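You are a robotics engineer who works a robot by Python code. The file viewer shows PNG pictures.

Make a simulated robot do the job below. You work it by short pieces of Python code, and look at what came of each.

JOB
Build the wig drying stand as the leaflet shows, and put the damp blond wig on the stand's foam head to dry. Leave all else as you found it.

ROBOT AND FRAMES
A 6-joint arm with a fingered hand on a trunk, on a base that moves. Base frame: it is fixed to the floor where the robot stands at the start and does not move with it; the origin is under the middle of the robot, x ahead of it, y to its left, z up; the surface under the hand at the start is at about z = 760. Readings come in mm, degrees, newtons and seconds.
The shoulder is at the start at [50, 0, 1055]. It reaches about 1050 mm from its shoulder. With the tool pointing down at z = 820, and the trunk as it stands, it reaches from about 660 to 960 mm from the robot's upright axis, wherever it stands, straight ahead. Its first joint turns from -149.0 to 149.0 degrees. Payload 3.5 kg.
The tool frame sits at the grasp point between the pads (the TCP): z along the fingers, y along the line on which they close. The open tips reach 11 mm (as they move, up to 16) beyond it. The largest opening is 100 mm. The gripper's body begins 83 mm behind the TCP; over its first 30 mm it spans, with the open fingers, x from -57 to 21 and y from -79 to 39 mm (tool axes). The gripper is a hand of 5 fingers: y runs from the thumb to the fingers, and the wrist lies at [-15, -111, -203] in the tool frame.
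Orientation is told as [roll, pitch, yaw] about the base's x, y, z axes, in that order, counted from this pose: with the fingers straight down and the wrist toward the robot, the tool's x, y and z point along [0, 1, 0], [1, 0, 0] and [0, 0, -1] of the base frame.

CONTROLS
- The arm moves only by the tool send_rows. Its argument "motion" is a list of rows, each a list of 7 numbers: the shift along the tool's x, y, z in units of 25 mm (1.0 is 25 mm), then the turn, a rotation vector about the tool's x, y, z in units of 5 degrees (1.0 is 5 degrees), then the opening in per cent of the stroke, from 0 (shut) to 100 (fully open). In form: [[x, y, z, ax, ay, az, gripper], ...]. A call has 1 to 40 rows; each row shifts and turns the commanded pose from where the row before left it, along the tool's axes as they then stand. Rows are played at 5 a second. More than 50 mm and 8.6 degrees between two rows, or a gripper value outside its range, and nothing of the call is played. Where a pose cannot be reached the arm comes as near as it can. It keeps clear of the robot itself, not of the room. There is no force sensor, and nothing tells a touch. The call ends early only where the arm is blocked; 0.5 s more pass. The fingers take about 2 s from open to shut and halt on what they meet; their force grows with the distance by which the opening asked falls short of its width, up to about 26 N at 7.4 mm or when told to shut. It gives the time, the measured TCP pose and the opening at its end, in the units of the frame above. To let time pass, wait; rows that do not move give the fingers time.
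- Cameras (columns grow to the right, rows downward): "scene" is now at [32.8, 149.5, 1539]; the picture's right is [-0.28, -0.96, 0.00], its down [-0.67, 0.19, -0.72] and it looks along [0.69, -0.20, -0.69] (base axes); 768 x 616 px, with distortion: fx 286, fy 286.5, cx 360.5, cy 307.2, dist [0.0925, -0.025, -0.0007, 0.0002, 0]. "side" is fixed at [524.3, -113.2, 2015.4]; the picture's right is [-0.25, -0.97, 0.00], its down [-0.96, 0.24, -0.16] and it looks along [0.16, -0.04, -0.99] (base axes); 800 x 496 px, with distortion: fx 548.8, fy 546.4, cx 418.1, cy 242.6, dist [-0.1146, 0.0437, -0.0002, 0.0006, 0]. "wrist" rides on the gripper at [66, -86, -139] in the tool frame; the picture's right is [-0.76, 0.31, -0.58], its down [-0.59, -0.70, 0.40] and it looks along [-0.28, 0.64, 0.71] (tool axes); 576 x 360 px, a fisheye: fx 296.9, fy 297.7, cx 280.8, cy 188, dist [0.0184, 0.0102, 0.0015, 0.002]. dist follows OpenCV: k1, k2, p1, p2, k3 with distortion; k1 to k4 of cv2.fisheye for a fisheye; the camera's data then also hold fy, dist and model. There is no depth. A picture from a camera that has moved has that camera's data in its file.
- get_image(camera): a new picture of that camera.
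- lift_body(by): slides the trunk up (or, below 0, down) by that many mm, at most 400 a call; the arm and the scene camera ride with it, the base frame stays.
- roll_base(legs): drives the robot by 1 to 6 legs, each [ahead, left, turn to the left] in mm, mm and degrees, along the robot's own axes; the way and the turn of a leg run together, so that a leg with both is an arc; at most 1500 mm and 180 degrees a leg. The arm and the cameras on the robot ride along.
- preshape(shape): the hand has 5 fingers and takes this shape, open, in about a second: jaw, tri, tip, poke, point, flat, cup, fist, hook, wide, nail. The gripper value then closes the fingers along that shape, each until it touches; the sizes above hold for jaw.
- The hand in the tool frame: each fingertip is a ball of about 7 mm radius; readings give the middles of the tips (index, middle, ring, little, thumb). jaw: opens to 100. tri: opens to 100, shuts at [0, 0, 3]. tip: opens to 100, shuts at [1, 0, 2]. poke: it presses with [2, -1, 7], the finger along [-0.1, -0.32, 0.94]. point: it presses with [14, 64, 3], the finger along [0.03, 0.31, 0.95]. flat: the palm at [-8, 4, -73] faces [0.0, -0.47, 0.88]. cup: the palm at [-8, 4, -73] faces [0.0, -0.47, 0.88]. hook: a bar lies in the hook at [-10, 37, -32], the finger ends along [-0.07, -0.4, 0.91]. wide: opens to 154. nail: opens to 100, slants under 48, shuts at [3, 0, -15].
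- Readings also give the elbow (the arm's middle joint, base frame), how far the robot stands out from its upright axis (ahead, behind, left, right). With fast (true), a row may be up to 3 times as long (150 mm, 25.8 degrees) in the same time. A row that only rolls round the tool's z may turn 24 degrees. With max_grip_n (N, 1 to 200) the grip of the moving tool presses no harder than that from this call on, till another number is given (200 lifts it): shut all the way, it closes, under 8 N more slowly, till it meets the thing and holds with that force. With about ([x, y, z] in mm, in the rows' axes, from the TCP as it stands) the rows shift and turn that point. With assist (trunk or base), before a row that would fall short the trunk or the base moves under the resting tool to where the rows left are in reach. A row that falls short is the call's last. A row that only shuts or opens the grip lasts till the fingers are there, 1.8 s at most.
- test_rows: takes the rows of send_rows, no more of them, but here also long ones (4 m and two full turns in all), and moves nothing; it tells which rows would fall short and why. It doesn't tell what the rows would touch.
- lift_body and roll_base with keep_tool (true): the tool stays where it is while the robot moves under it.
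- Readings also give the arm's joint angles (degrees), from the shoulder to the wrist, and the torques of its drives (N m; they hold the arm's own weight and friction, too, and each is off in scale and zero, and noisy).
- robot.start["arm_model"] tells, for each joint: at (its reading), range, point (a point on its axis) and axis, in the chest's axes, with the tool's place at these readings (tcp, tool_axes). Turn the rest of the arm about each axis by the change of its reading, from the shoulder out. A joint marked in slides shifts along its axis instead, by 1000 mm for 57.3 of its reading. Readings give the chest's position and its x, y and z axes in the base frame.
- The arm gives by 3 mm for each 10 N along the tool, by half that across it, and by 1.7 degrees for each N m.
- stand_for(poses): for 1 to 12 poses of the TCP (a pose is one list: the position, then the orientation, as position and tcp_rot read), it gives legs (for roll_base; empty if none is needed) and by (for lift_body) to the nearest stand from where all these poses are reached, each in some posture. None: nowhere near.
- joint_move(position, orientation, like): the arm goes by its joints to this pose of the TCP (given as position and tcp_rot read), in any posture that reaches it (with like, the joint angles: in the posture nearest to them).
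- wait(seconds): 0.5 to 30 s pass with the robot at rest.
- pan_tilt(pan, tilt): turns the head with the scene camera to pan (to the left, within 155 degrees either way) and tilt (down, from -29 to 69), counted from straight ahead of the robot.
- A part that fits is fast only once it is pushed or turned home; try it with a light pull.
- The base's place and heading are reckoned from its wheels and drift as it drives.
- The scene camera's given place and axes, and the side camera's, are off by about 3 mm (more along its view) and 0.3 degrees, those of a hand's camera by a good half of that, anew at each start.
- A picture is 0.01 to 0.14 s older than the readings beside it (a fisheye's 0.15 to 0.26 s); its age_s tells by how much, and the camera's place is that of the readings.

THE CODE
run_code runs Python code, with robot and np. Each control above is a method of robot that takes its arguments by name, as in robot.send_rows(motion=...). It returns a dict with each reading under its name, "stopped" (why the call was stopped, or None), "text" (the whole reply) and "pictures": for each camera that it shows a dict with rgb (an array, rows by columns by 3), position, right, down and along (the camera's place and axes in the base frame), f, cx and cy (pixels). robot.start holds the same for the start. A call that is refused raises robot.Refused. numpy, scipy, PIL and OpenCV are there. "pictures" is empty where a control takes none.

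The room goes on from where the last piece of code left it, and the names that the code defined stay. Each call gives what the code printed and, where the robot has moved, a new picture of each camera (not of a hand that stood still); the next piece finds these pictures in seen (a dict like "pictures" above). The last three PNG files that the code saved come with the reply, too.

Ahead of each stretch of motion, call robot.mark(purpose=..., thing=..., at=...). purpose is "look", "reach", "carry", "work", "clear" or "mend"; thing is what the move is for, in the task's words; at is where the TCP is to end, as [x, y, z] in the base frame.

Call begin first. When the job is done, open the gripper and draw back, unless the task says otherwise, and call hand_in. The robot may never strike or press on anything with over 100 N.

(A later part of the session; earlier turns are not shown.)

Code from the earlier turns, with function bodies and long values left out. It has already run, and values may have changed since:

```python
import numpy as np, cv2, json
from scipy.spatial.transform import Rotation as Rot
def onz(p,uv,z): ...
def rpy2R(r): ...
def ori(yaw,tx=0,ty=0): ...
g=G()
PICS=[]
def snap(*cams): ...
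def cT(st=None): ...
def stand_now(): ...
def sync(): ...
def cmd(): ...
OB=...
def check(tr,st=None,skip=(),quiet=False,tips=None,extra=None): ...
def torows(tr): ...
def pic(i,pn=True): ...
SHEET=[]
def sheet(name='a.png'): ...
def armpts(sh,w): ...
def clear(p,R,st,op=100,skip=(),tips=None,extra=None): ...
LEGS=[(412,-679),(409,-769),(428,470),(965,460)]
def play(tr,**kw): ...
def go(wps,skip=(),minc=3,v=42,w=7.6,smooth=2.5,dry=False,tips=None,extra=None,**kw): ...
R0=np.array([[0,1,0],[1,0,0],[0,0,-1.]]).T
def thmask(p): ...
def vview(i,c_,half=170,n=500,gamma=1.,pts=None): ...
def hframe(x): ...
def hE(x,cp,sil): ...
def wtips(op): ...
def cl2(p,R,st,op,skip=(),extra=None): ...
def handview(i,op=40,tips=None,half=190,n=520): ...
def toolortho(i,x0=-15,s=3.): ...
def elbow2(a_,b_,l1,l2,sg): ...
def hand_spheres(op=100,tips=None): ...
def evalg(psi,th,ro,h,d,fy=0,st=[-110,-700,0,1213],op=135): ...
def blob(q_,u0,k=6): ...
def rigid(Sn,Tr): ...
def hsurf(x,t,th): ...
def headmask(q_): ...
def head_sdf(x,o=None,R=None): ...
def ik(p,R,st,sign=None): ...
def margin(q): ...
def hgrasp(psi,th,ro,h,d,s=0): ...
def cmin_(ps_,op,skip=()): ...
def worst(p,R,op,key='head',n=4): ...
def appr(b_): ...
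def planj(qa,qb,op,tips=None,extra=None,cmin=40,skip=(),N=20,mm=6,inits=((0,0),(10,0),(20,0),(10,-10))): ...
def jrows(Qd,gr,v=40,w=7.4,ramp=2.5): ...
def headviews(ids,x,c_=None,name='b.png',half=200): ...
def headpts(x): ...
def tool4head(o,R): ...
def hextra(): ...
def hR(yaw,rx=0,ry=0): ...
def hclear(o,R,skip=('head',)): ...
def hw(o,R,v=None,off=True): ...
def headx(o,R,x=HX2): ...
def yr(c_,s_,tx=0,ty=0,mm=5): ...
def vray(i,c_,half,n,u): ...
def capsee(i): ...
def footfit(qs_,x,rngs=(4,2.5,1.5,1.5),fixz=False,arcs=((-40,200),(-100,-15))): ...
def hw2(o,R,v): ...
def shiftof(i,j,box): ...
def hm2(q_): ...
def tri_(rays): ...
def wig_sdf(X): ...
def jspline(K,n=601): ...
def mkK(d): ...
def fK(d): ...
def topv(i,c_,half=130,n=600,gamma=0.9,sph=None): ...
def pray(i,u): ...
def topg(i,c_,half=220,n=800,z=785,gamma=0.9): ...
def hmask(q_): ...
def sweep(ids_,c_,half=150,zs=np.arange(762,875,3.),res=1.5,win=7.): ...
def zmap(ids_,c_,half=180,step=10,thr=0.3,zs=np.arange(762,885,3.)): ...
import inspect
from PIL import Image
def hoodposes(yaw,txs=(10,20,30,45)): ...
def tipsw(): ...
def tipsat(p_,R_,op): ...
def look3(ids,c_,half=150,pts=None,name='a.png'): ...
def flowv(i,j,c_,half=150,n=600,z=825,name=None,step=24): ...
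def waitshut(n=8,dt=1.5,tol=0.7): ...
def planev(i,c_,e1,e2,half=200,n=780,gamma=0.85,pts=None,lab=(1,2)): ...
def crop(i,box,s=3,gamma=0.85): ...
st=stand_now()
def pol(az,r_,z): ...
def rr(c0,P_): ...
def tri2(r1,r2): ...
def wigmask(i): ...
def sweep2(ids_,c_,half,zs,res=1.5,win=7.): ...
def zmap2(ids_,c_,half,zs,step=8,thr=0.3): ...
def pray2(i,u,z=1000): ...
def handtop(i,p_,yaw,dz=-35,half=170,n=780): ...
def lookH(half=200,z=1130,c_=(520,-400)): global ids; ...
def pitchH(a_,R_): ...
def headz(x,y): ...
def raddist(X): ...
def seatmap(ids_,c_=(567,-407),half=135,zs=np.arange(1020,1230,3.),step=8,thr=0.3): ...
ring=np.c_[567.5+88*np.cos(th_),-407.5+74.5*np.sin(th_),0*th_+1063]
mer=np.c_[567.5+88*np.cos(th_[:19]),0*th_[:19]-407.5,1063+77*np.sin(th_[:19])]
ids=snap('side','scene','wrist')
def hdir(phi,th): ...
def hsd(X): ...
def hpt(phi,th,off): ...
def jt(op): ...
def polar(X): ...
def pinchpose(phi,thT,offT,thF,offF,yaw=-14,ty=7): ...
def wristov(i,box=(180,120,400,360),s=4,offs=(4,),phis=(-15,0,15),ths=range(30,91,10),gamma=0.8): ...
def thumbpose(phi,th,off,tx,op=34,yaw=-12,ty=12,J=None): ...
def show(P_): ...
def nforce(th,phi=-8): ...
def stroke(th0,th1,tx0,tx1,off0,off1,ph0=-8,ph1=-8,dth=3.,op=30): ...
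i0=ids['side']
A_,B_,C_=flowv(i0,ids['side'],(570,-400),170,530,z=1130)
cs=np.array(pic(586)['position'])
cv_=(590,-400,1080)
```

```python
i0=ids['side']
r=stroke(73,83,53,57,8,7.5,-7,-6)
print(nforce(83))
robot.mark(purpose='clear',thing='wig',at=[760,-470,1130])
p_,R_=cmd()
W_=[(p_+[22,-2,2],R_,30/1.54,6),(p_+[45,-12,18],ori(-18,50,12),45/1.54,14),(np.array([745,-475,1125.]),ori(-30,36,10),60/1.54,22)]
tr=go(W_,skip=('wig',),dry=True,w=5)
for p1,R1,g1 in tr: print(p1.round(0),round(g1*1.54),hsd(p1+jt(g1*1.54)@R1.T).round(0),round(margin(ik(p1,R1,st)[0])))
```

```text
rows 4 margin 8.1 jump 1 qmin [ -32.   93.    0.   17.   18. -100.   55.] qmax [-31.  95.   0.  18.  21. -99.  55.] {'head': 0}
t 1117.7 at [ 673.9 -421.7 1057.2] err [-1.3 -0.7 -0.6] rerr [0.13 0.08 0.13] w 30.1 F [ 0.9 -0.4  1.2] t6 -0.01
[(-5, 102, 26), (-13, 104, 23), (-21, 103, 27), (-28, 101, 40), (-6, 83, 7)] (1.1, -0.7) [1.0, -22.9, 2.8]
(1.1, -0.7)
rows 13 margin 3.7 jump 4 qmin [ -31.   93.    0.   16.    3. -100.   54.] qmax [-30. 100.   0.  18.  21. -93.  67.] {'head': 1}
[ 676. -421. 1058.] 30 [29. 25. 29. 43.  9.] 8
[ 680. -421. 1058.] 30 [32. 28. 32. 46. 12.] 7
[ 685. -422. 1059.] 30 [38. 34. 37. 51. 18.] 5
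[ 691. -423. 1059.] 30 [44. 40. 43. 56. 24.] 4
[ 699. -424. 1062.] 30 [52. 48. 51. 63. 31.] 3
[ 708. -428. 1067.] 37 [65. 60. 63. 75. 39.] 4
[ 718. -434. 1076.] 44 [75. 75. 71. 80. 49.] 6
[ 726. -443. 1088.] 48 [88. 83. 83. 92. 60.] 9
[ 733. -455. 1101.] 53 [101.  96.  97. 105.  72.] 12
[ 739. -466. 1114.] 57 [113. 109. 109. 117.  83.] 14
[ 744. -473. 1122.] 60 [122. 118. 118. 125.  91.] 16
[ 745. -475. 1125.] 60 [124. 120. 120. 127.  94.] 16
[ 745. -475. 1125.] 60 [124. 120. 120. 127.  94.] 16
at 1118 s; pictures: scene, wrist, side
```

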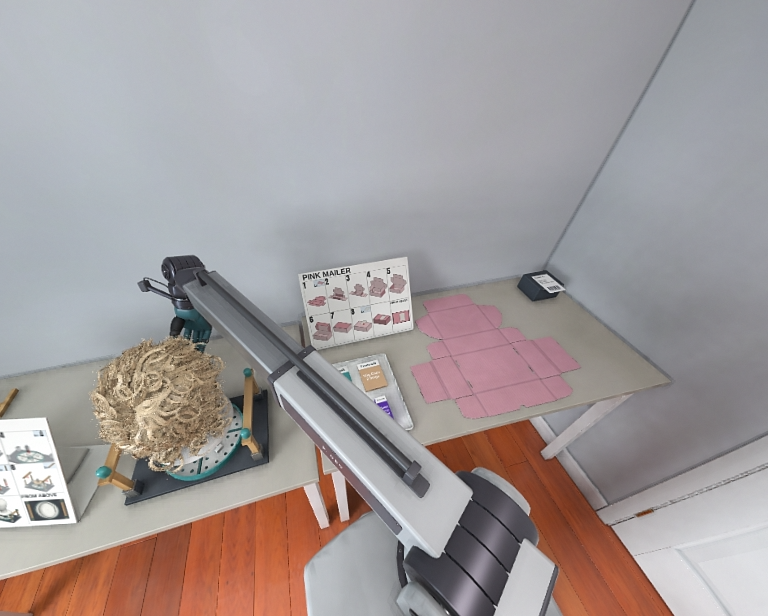

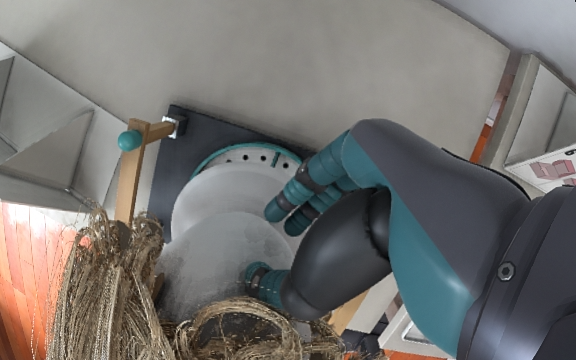

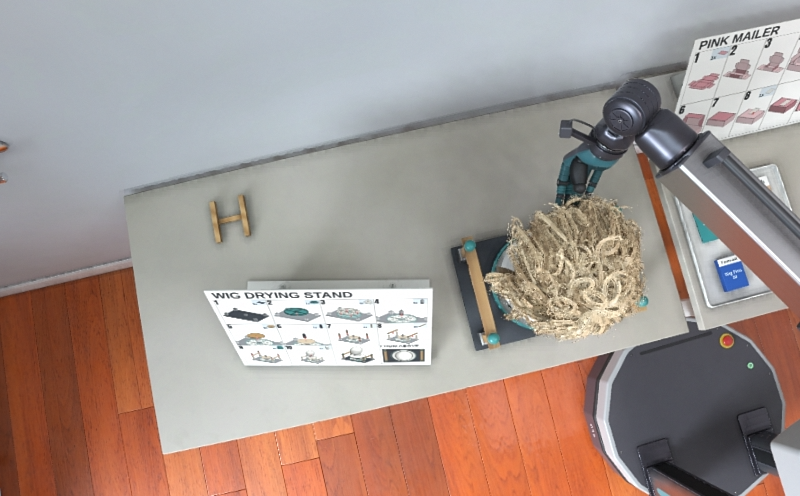

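```python
lookH(c_=(590,-400),half=170)
SHEET.clear()
for i in (560,563,566,569,578,584,587,ids['scene']): SHEET.append(vview(i,(567,-407,1020),200,400,1.0,pts=np.r_[ring]))
for i in (559,562,565,568,577,583,586,ids['side']): SHEET.append(vview(i,(567,-407,1060),170,400,1.1,pts=np.r_[ring]))
sheet('c.png')
```

```text
pics {'side': 589, 'scene': 590, 'wrist': 591}
[[685.0, -417.0, 1037.0], [679.0, -433.0, 1035.0], [675.0, -450.0, 1036.0], [679.0, -467.0, 1038.0], [660.0, -417.0, 1075.0]]
at 1122 s; pictures: a.png, b.png, c.png
```

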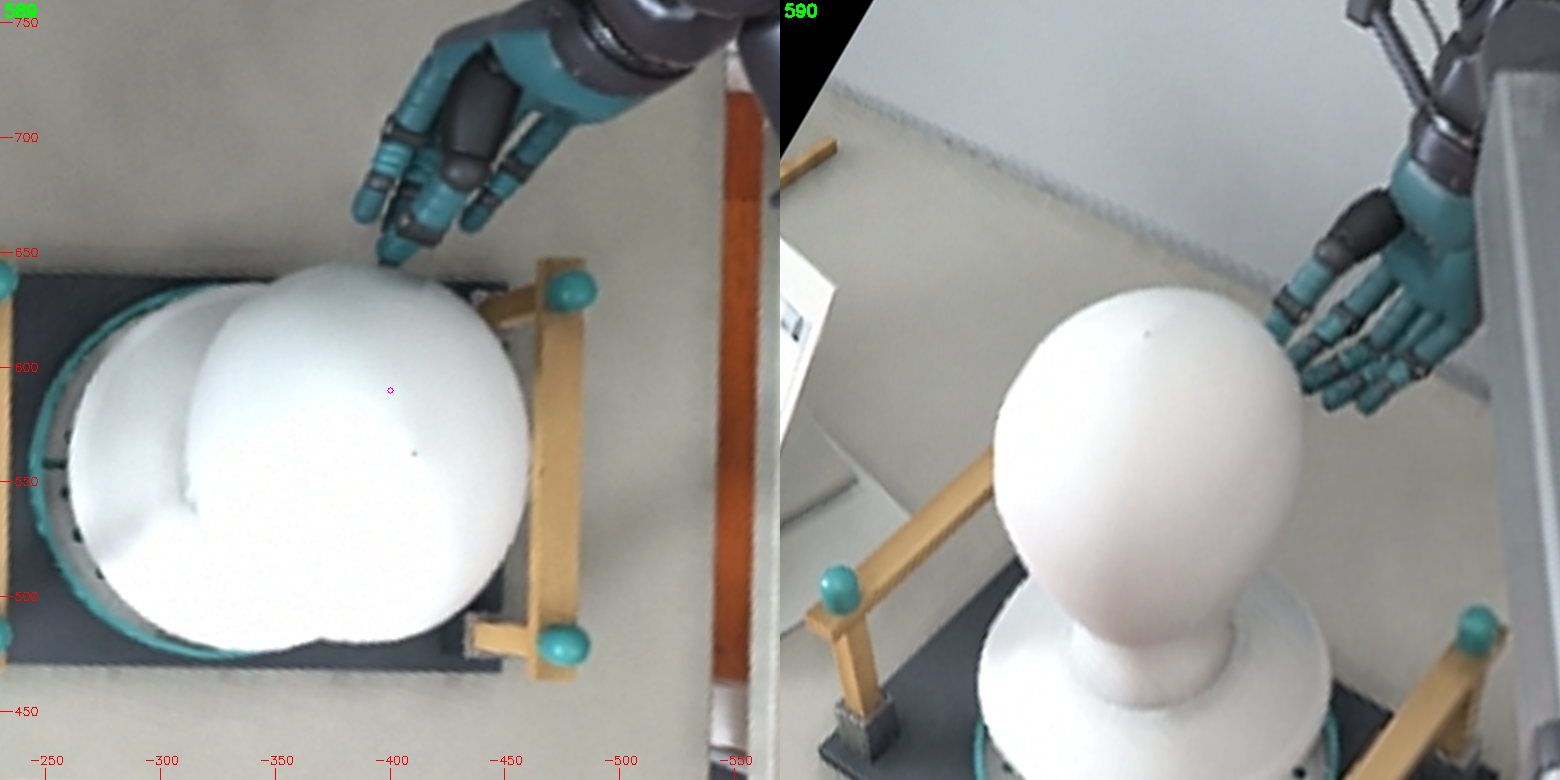

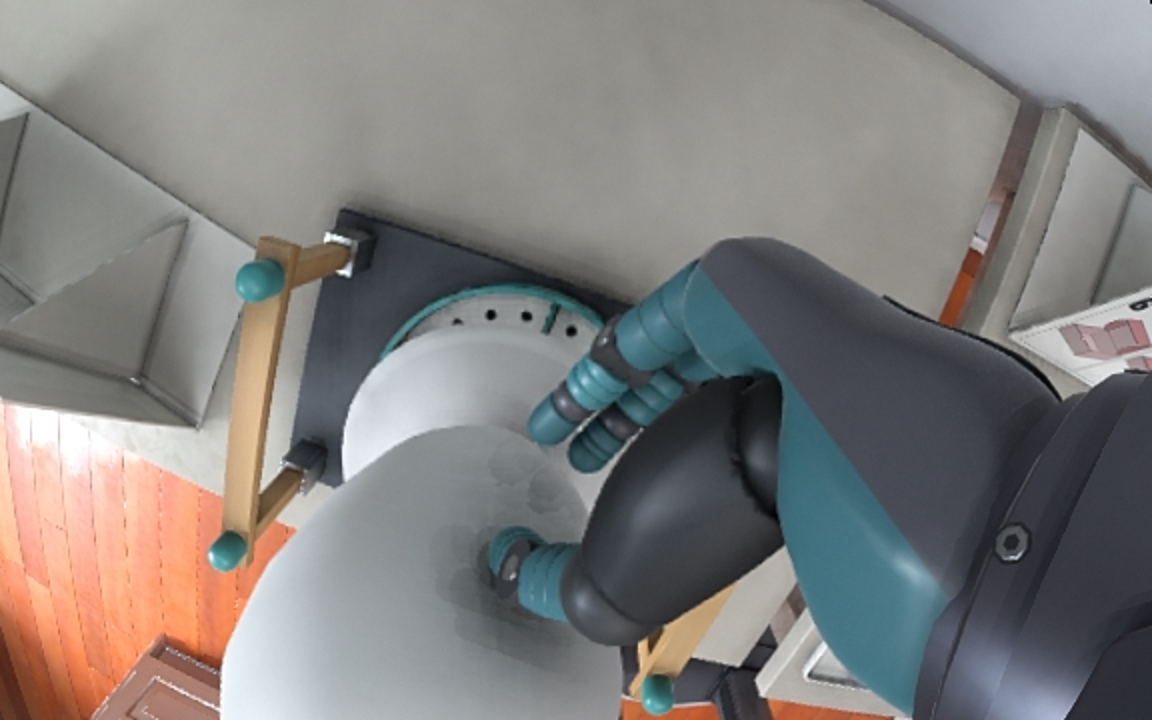

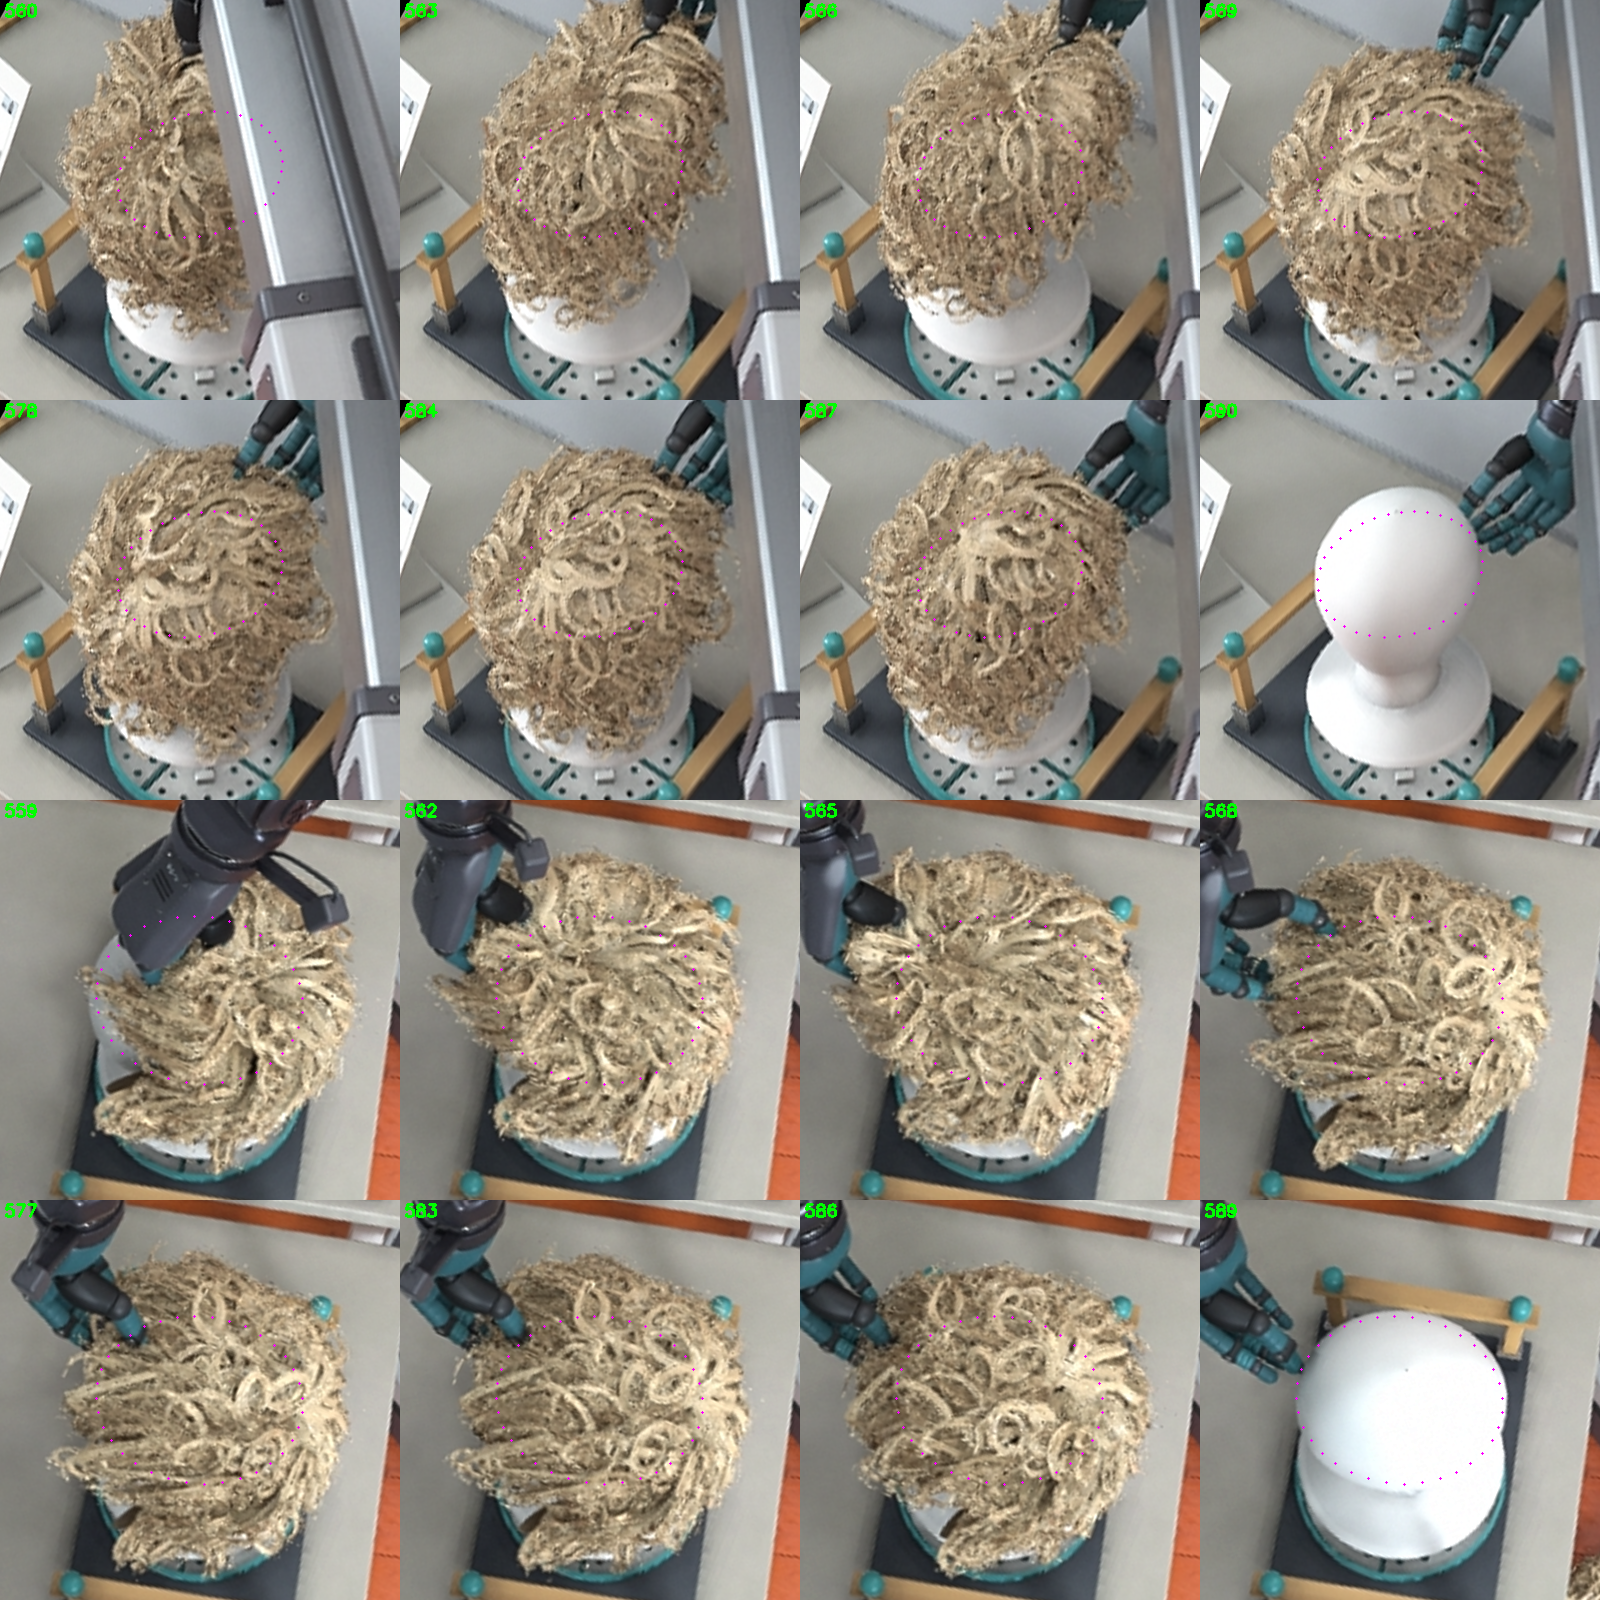

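```python
Image.fromarray(PICS[589]['rgb']).resize((1600,992),Image.BICUBIC).save('a.png')
Image.fromarray(PICS[590]['rgb']).resize((1536,1232),Image.BICUBIC).save('b.png')
```

```text
at 1122 s; pictures: a.png, b.png
```

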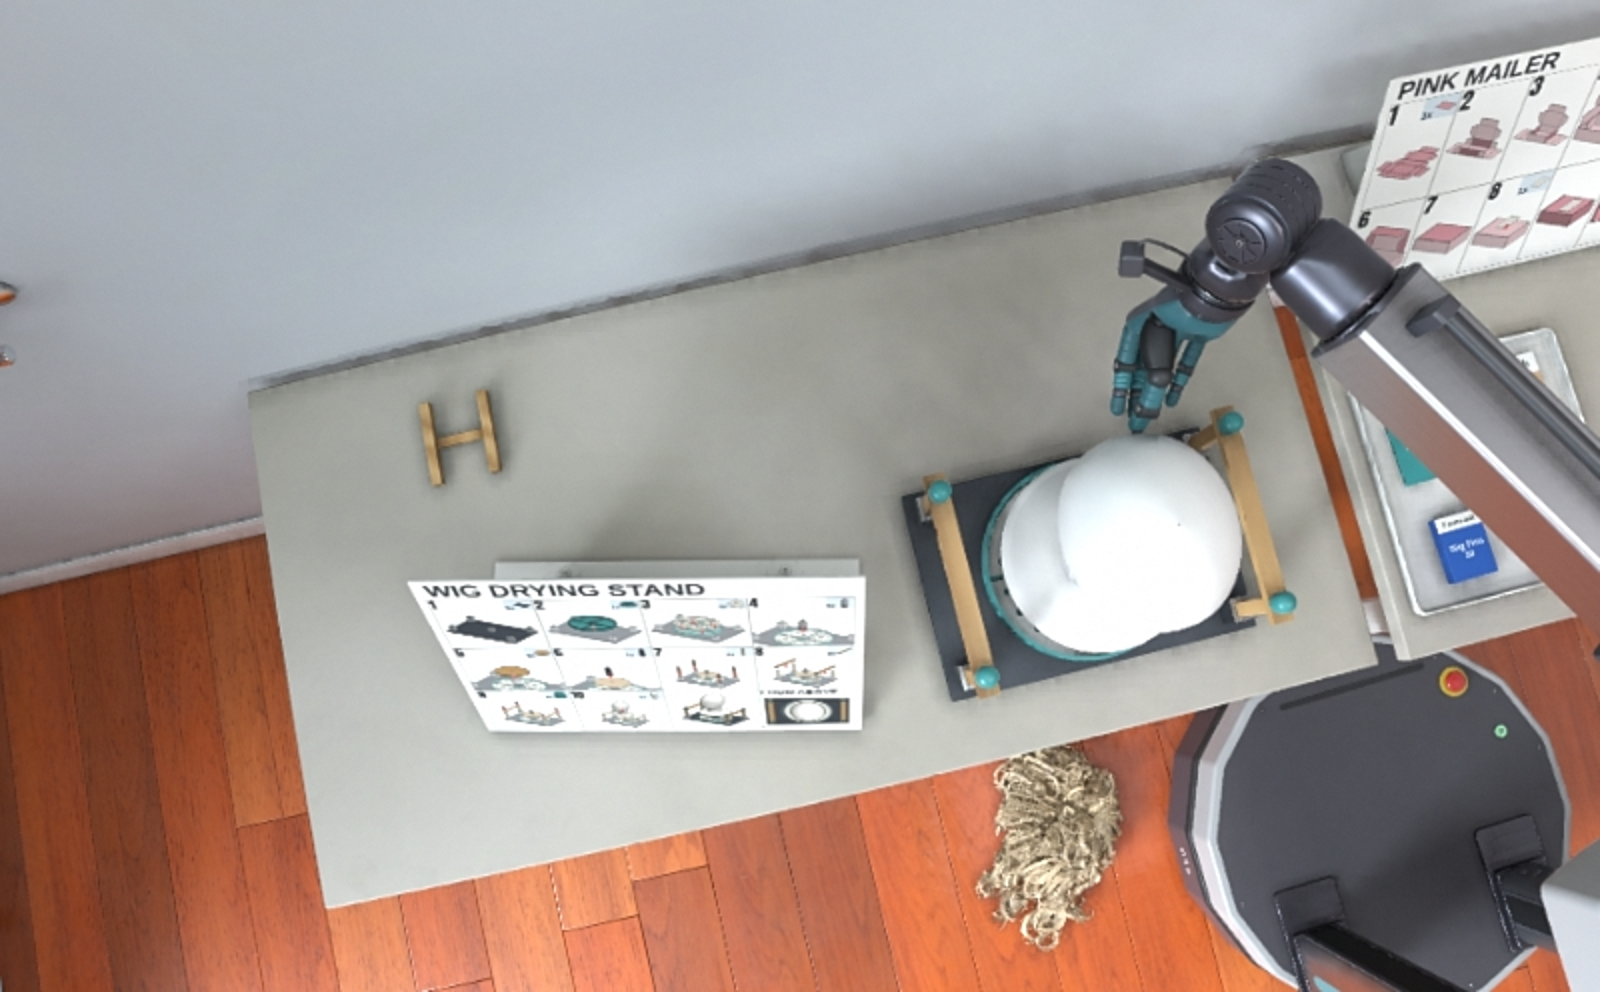

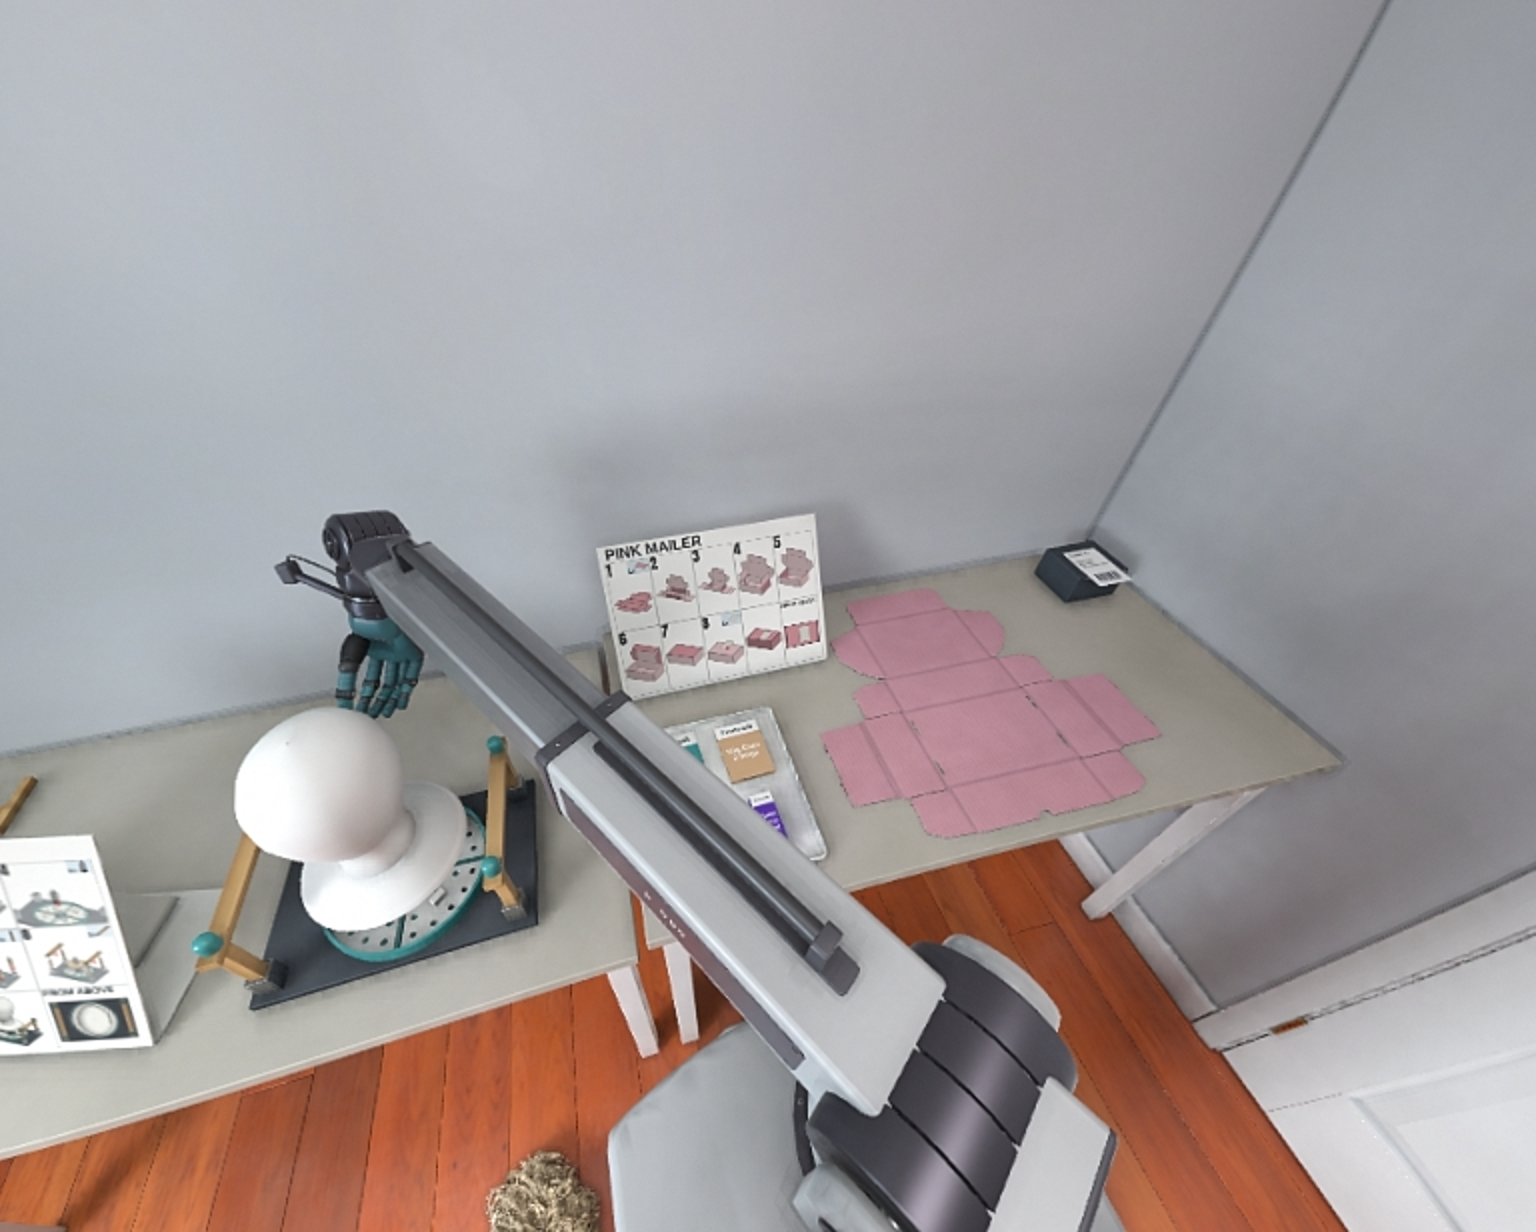

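```python
ids=snap('side','scene')
SHEET.clear(); SHEET.append(topg(ids['side'],(150,-400),260,780,z=40)); SHEET.append(vview(ids['scene'],(200,-420,40),260,780)); sheet('a.png')
for nm,box in (('railL',(455,235,505,350)),('railR',(600,200,650,315)),('plate',(448,240,470,300)),('headtop',(560,215,622,262)),('foot',(492,255,530,325)),('leaflet',(205,280,435,365)),('pink',(690,25,795,100))):
    print(nm,shiftof(453,ids['side'],box),shiftof(544,ids['side'],box))
print(g.last['text'])
```

```text
pics {'side': 592, 'scene': 593}
railL [-0.05  0.02] [0.07 0.04]
railR [-0.09  1.65] [0.43 0.77]
plate [-0.01 -0.01] [0.01 0.01]
headtop [-0.48  2.21] [0.26 1.17]
foot [-0.26  0.47] [0.2  0.25]
leaflet [-0.  0.] [ 0. -0.]
pink [-0.    0.02] [ 0.02 -0.03]
time_s: 1117.7
position: [680.3, -424.6, 1057.2]
tcp_rot: [12.2, 57.1, -9.3]
gripper_width: 30.1
shape: wide
fingertips: [[6.2, 22.3, 4.1], [-11.0, 22.4, 3.7], [-27.8, 21.9, -0.2], [-42.1, 23.9, -11.2], [1.0, -22.9, 2.8]]
joint angles: [-31.0, 93.1, 0.0, 17.5, 20.8, -100.0, 54.9]
joint torques: [-1.31, 21.64, 2.39, -0.05, 0.54, -0.26, -0.15]
elbow: [692.1, -555.8, 1250.9]
joints allow a turn about the tool's z of: [20.0, -110.0]
trunk travel left (down, up): [-709.0, 1.0]
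robot x, y, heading: [76.1, -941.3, 3.1]
stands out: [781.0, 338.0, 517.0, 310.0]
chest position: [74.3, -939.7, 1212.6]
chest axes: [[0.9986, 0.053, 0.0003], [-0.053, 0.9986, -0.0015], [-0.0004, 0.0015, 1.0]]
head pan, tilt: [-16.1, 43.9]
at 1122 s; pictures: a.png
```

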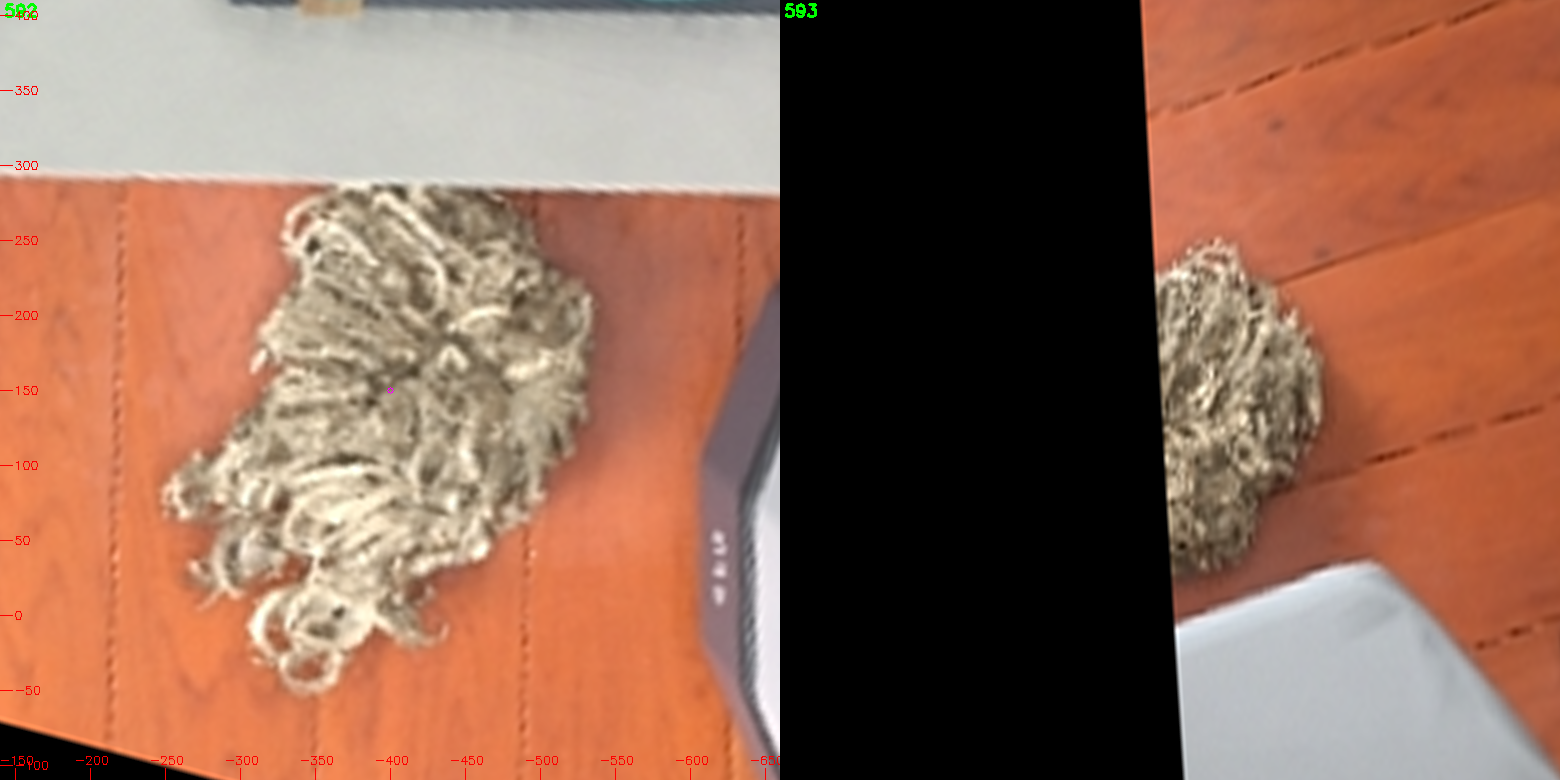

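```python
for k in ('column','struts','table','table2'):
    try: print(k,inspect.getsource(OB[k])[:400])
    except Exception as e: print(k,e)
print(LEGS); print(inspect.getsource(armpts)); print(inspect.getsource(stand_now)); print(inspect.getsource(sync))
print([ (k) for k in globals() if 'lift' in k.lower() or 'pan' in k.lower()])
for zs_ in (1000,900,850,812,750,650):
    s_=[st[0],st[1],st[2],zs_]
    print(zs_,[(yaw,tx,round(margin(ik(np.array([250,-440,50.]),ori(yaw,tx,0),s_)[0]))) for yaw,tx in ((-25,25),(0,25),(-50,25),(-25,0),(40,0),(80,0))], ik(np.array([250,-440,50.]),ori(-25,25,0),s_)[0].round(0))
```

```text
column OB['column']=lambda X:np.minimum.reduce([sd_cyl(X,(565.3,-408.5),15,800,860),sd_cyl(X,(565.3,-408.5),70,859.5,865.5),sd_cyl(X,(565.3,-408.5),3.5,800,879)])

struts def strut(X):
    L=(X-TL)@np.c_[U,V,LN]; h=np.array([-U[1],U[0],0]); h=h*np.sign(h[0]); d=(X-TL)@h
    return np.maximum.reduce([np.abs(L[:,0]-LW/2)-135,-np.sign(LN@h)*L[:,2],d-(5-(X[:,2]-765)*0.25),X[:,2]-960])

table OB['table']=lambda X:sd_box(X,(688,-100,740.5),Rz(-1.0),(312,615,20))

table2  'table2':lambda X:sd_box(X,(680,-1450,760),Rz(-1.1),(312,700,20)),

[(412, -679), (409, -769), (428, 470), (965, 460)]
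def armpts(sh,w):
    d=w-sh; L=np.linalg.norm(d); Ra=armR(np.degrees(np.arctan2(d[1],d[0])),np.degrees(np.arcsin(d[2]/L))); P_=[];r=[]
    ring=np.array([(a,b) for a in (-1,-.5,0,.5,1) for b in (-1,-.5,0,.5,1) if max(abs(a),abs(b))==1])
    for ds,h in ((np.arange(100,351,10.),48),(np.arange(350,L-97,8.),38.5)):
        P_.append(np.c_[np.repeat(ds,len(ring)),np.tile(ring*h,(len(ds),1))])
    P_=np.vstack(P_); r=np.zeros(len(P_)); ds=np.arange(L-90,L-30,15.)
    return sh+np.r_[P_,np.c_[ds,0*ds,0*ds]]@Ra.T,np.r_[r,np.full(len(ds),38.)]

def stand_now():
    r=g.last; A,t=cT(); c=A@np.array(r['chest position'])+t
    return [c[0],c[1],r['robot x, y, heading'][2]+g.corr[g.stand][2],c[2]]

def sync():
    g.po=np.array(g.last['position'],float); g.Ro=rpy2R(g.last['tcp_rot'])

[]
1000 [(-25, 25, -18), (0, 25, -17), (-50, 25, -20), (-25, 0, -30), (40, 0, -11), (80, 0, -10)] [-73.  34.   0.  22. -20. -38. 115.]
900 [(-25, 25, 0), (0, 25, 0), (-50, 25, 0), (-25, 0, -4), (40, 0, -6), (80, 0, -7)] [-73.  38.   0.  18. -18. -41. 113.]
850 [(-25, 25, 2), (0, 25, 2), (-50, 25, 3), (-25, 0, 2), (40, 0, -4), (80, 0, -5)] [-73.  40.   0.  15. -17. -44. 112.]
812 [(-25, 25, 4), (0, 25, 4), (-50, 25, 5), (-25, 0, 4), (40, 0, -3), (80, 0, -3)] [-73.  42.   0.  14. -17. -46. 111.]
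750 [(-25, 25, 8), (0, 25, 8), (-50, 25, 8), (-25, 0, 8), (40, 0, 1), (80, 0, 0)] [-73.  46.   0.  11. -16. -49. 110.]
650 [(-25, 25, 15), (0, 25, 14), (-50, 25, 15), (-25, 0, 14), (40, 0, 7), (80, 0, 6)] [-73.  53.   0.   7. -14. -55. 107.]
at 1122 s; pictures: none, as the robot has not moved
```

```python
Image.fromarray(np.hstack([crop(593,(230,440,600,616),3,1.0)])).save('a.png')
Image.fromarray(crop(592,(560,300,800,496),5,0.8)).save('b.png')
for z in (1000,1100,1150,1200):
    print(z,[np.ravel(onz(pic(593),np.array(u,float),z)).round(0).tolist() for u in ((305,570),(362,514),(306,612),(478,468),(525,505))], [np.ravel(onz(pic(592),np.array(u,float),z)).round(0).tolist() for u in ((770,441),(798,423))])
print([ (i,p['stand'],p['base']) for i,p in (PICS.items() if isinstance(PICS,dict) else enumerate(PICS)) if p['cam']=='side' and i%25==0][:30])
```

```text
1000 [[161.0, -685.0, 1000.0], [207.0, -801.0, 1000.0], [112.0, -680.0, 1000.0], [218.0, -1066.0, 1000.0], [139.0, -1117.0, 1000.0]] [[158.0, -692.0, 1000.0], [174.0, -756.0, 1000.0]]
1100 [[149.0, -696.0, 1100.0], [189.0, -796.0, 1100.0], [107.0, -692.0, 1100.0], [198.0, -1022.0, 1100.0], [130.0, -1067.0, 1100.0]] [[194.0, -635.0, 1100.0], [208.0, -693.0, 1100.0]]
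1150 [[143.0, -701.0, 1150.0], [179.0, -793.0, 1150.0], [105.0, -698.0, 1150.0], [188.0, -1001.0, 1150.0], [126.0, -1041.0, 1150.0]] [[212.0, -606.0, 1150.0], [226.0, -661.0, 1150.0]]
1200 [[137.0, -707.0, 1200.0], [170.0, -790.0, 1200.0], [102.0, -704.0, 1200.0], [178.0, -979.0, 1200.0], [121.0, -1016.0, 1200.0]] [[230.0, -578.0, 1200.0], [243.0, -629.0, 1200.0]]
[(25, 1, array([ -75.9, -437.4,   -0.1])), (125, 2, array([ 159.1, -427.3,   -0.5])), (200, 6, array([23.2,  0.3,  0.2])), (325, 12, array([-90.1, 252.6,   1.4])), (350, 14, array([-105.3,  -52.6,    1.9])), (450, 18, array([   45.8, -1007.8,     2.9])), (475, 18, array([   45.9, -1007.8,     2.9])), (550, 19, array([  76.1, -941.3,    3.1]))]
at 1122 s; pictures: a.png, b.png
```

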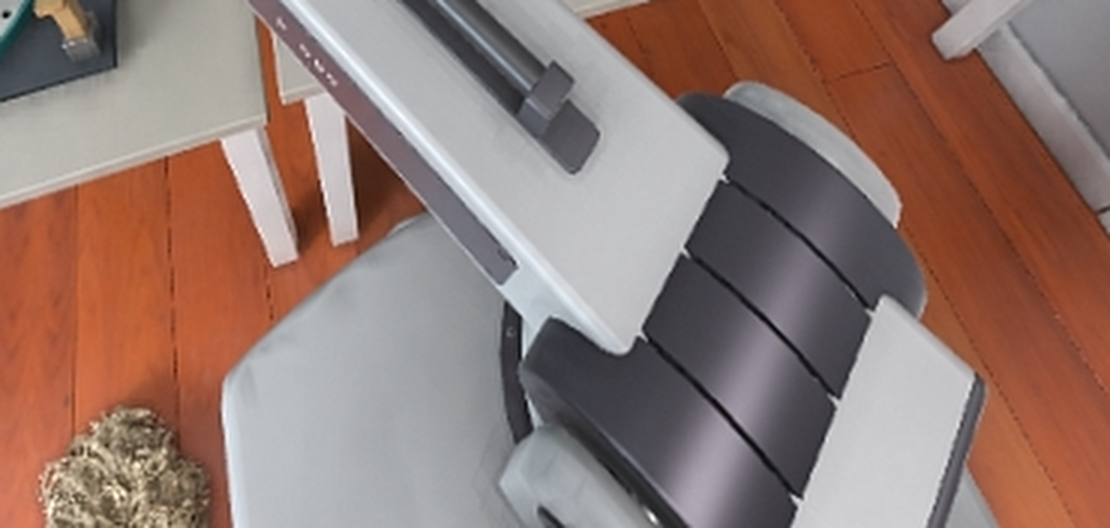

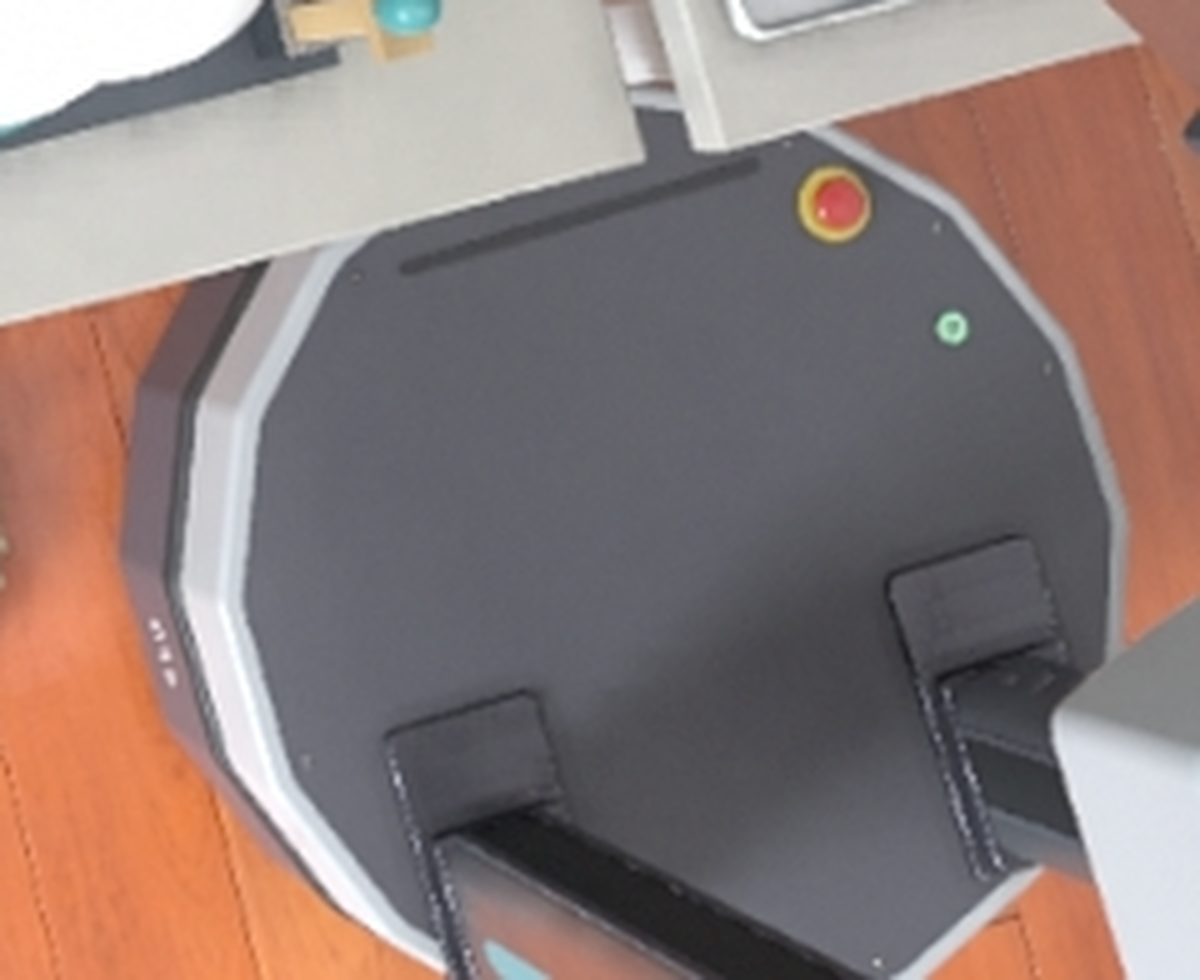

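```python
def odo(p_,R_):
    A,t=cT(); po=A.T@(np.array(p_,float)-t); Ro=A.T@R_
    e=Rot.from_matrix(Ro@R0.T).as_euler('xyz',degrees=True); assert np.abs(rpy2R(e)-Ro).max()<1e-3
    return [float(v) for v in np.r_[po,e].round(2)]
for nm,P_ in (('front',[((250,-440,45),ori(-25,25,0))]),('left',[((170,-370,45),ori(75,25,0))]),('vert0',[((170,-430,30),ori(0,0,0))]),('vert70',[((170,-430,30),ori(70,0,0))]),('all',[((250,-440,45),ori(-25,25,0)),((170,-370,45),ori(75,25,0)),((170,-430,30),ori(0,0,0)),((170,-430,300),ori(20,10,0))])):
    r=robot.stand_for(poses=[odo(*x_) for x_ in P_]); print(nm,r['text'][:300] if isinstance(r,dict) else r)
```

```text
front legs: []
by: -500.0
left legs: []
by: -600.0
vert0 legs: []
by: -600.0
vert70 legs: []
by: -500.0
all legs: [[0.0, -75.0, 0.0]]
by: -700.0
at 1122 s; pictures: scene, wrist, side
```

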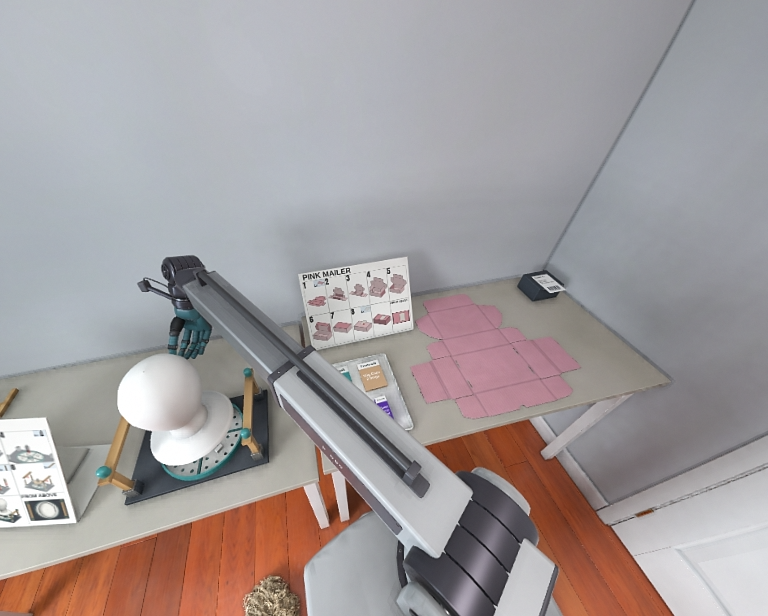

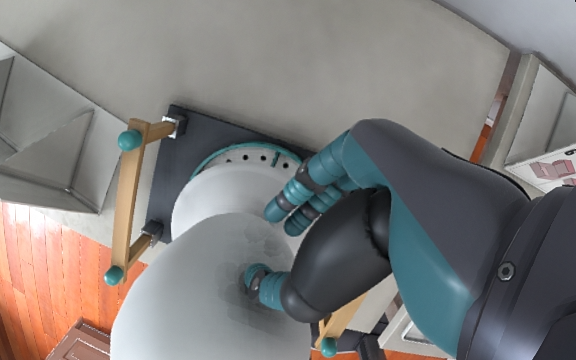

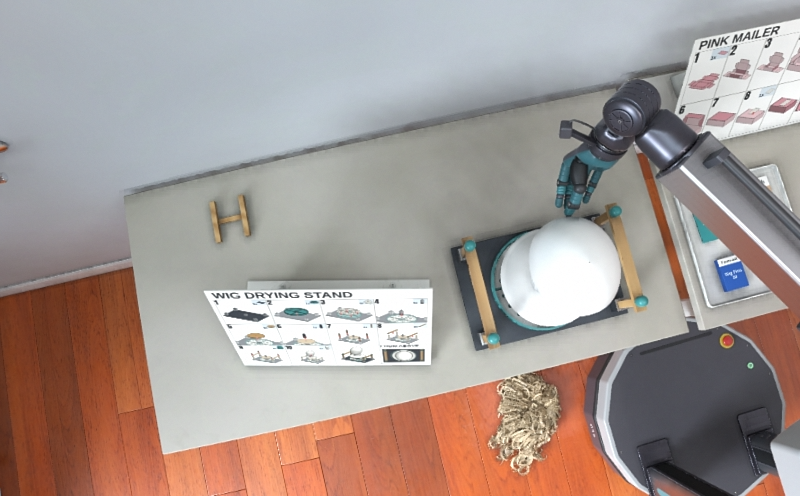

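```python
robot.mark(purpose='mend',thing='wig',at=[220,-400,280])
p_,R_=cmd(); o_=100/1.54
W_=[(p_+[20,-2,3],R_,30/1.54,7),(np.array([712,-432,1125.]),ori(-12,42,11),45/1.54,26),(np.array([668,-430,1203.]),ori(-6,22,8),60/1.54,36),(np.array([520,-418,1208.]),ori(4,15,5),80/1.54),(np.array([365,-388,1130.]),ori(12,15,3),o_),(np.array([245,-368,985.]),ori(15,18,0),o_),(np.array([225,-372,885.]),ori(15,22,0),o_)]
tr=go(W_,skip=('wig',),dry=True)
print([round(clear(p1,R1,st,g1*1.54,('wig',))['head']) for p1,R1,g1 in tr])
print(robot.test_rows(motion=torows(tr[:40]))['text'][:200])
```

```text
rows 27 margin 4.5 jump 5 qmin [ -78.   80.    0.    3.  -17. -100.   47.] qmax [-30. 110.   0.  18.  21. -73.  67.] {'head': 1}
[1, 5, 12, 19, 28, 40, 50, 55, 63, 60, 65, 50, 41, 32, 25, 29, 42, 57, 67, 93, 118, 141, 146, 155, 160, 161, 161]
every row is in reach
fingertips at the last pose, as now bent (base frame): [[246.0, -383.0, 873.0], [251.0, -399.0, 873.0], [257.0, -415.0, 876.0], [267.0, -427.0, 886.0], [208.0, -400.0, 891.0]]
at 1122 s; pictures: scene, wrist, side
```

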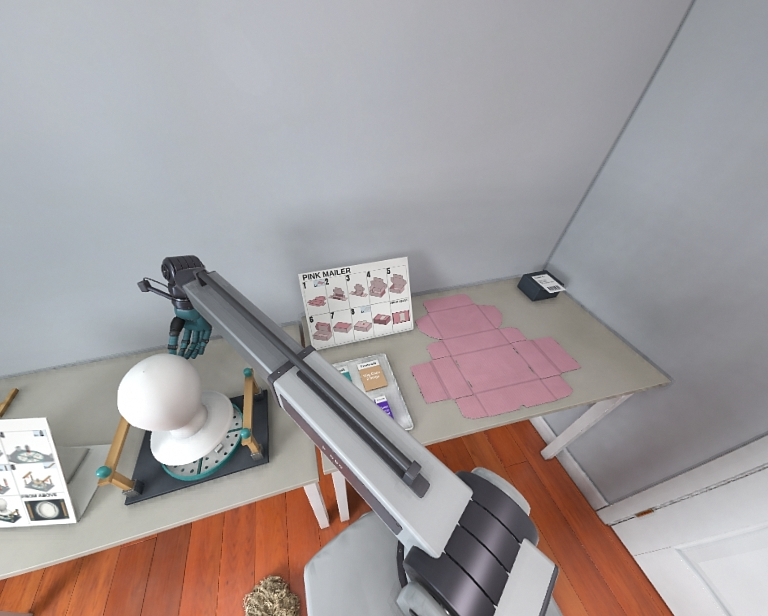

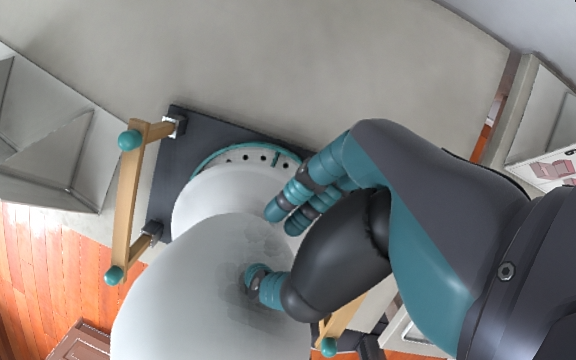

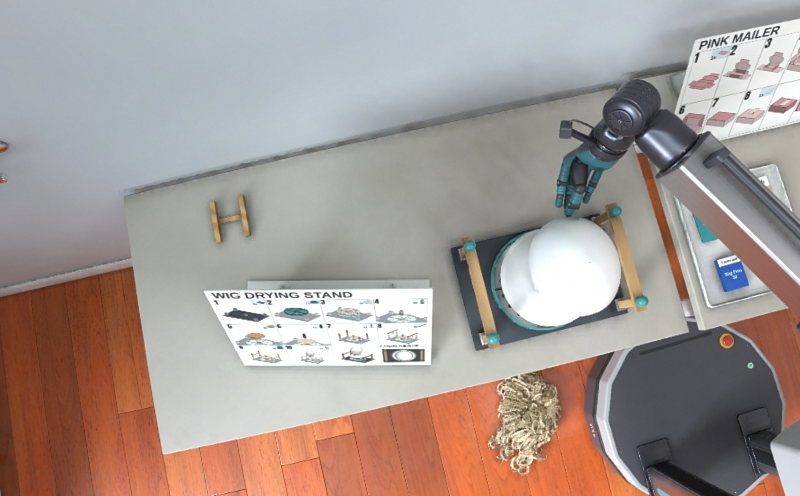

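```python
W_[2]=(np.array([668,-430,1210.]),ori(-6,22,8),60/1.54,36); W_[3]=(np.array([505,-416,1222.]),ori(4,13,5),80/1.54); W_[4]=(np.array([355,-386,1140.]),ori(12,15,3),o_)
tr=go(W_,skip=('wig',),dry=True); cl_=[round(clear(p1,R1,st,g1*1.54,('wig',))['head']) for p1,R1,g1 in tr]; print(cl_); assert min(cl_[6:])>30
r=play(tr); ids=snap('side','scene','wrist')
Image.fromarray(PICS[ids['wrist']]['rgb']).resize((1152,720),Image.BICUBIC).save('b.png')
for nm,box in (('railL',(455,235,505,350)),('railR',(600,200,650,315)),('headtop',(560,215,622,262)),('foot',(492,255,530,300))): print(nm,shiftof(544,ids['side'],box))
```

```text
rows 27 margin 4.5 jump 5 qmin [ -78.   80.    0.    3.  -17. -100.   47.] qmax [-30. 111.   0.  18.  21. -73.  67.] {'head': 1}
[1, 5, 12, 19, 28, 41, 52, 58, 60, 66, 61, 60, 55, 49, 43, 45, 55, 60, 73, 96, 120, 141, 146, 155, 160, 161, 161]
t 1127.9 at [ 224.  -372.8  884.7] err [-1.  -0.8 -0.3] rerr [-0.   0.   0.2] w 99.8 F [-0.1 -0.2 -0. ] t6 0.02
pics {'side': 594, 'scene': 595, 'wrist': 596}
railL [0.09 0.04]
railR [0.28 0.24]
headtop [ 0.3  -0.17]
foot [0.3  0.03]
at 1128 s; pictures: scene, wrist, side, b.png
```

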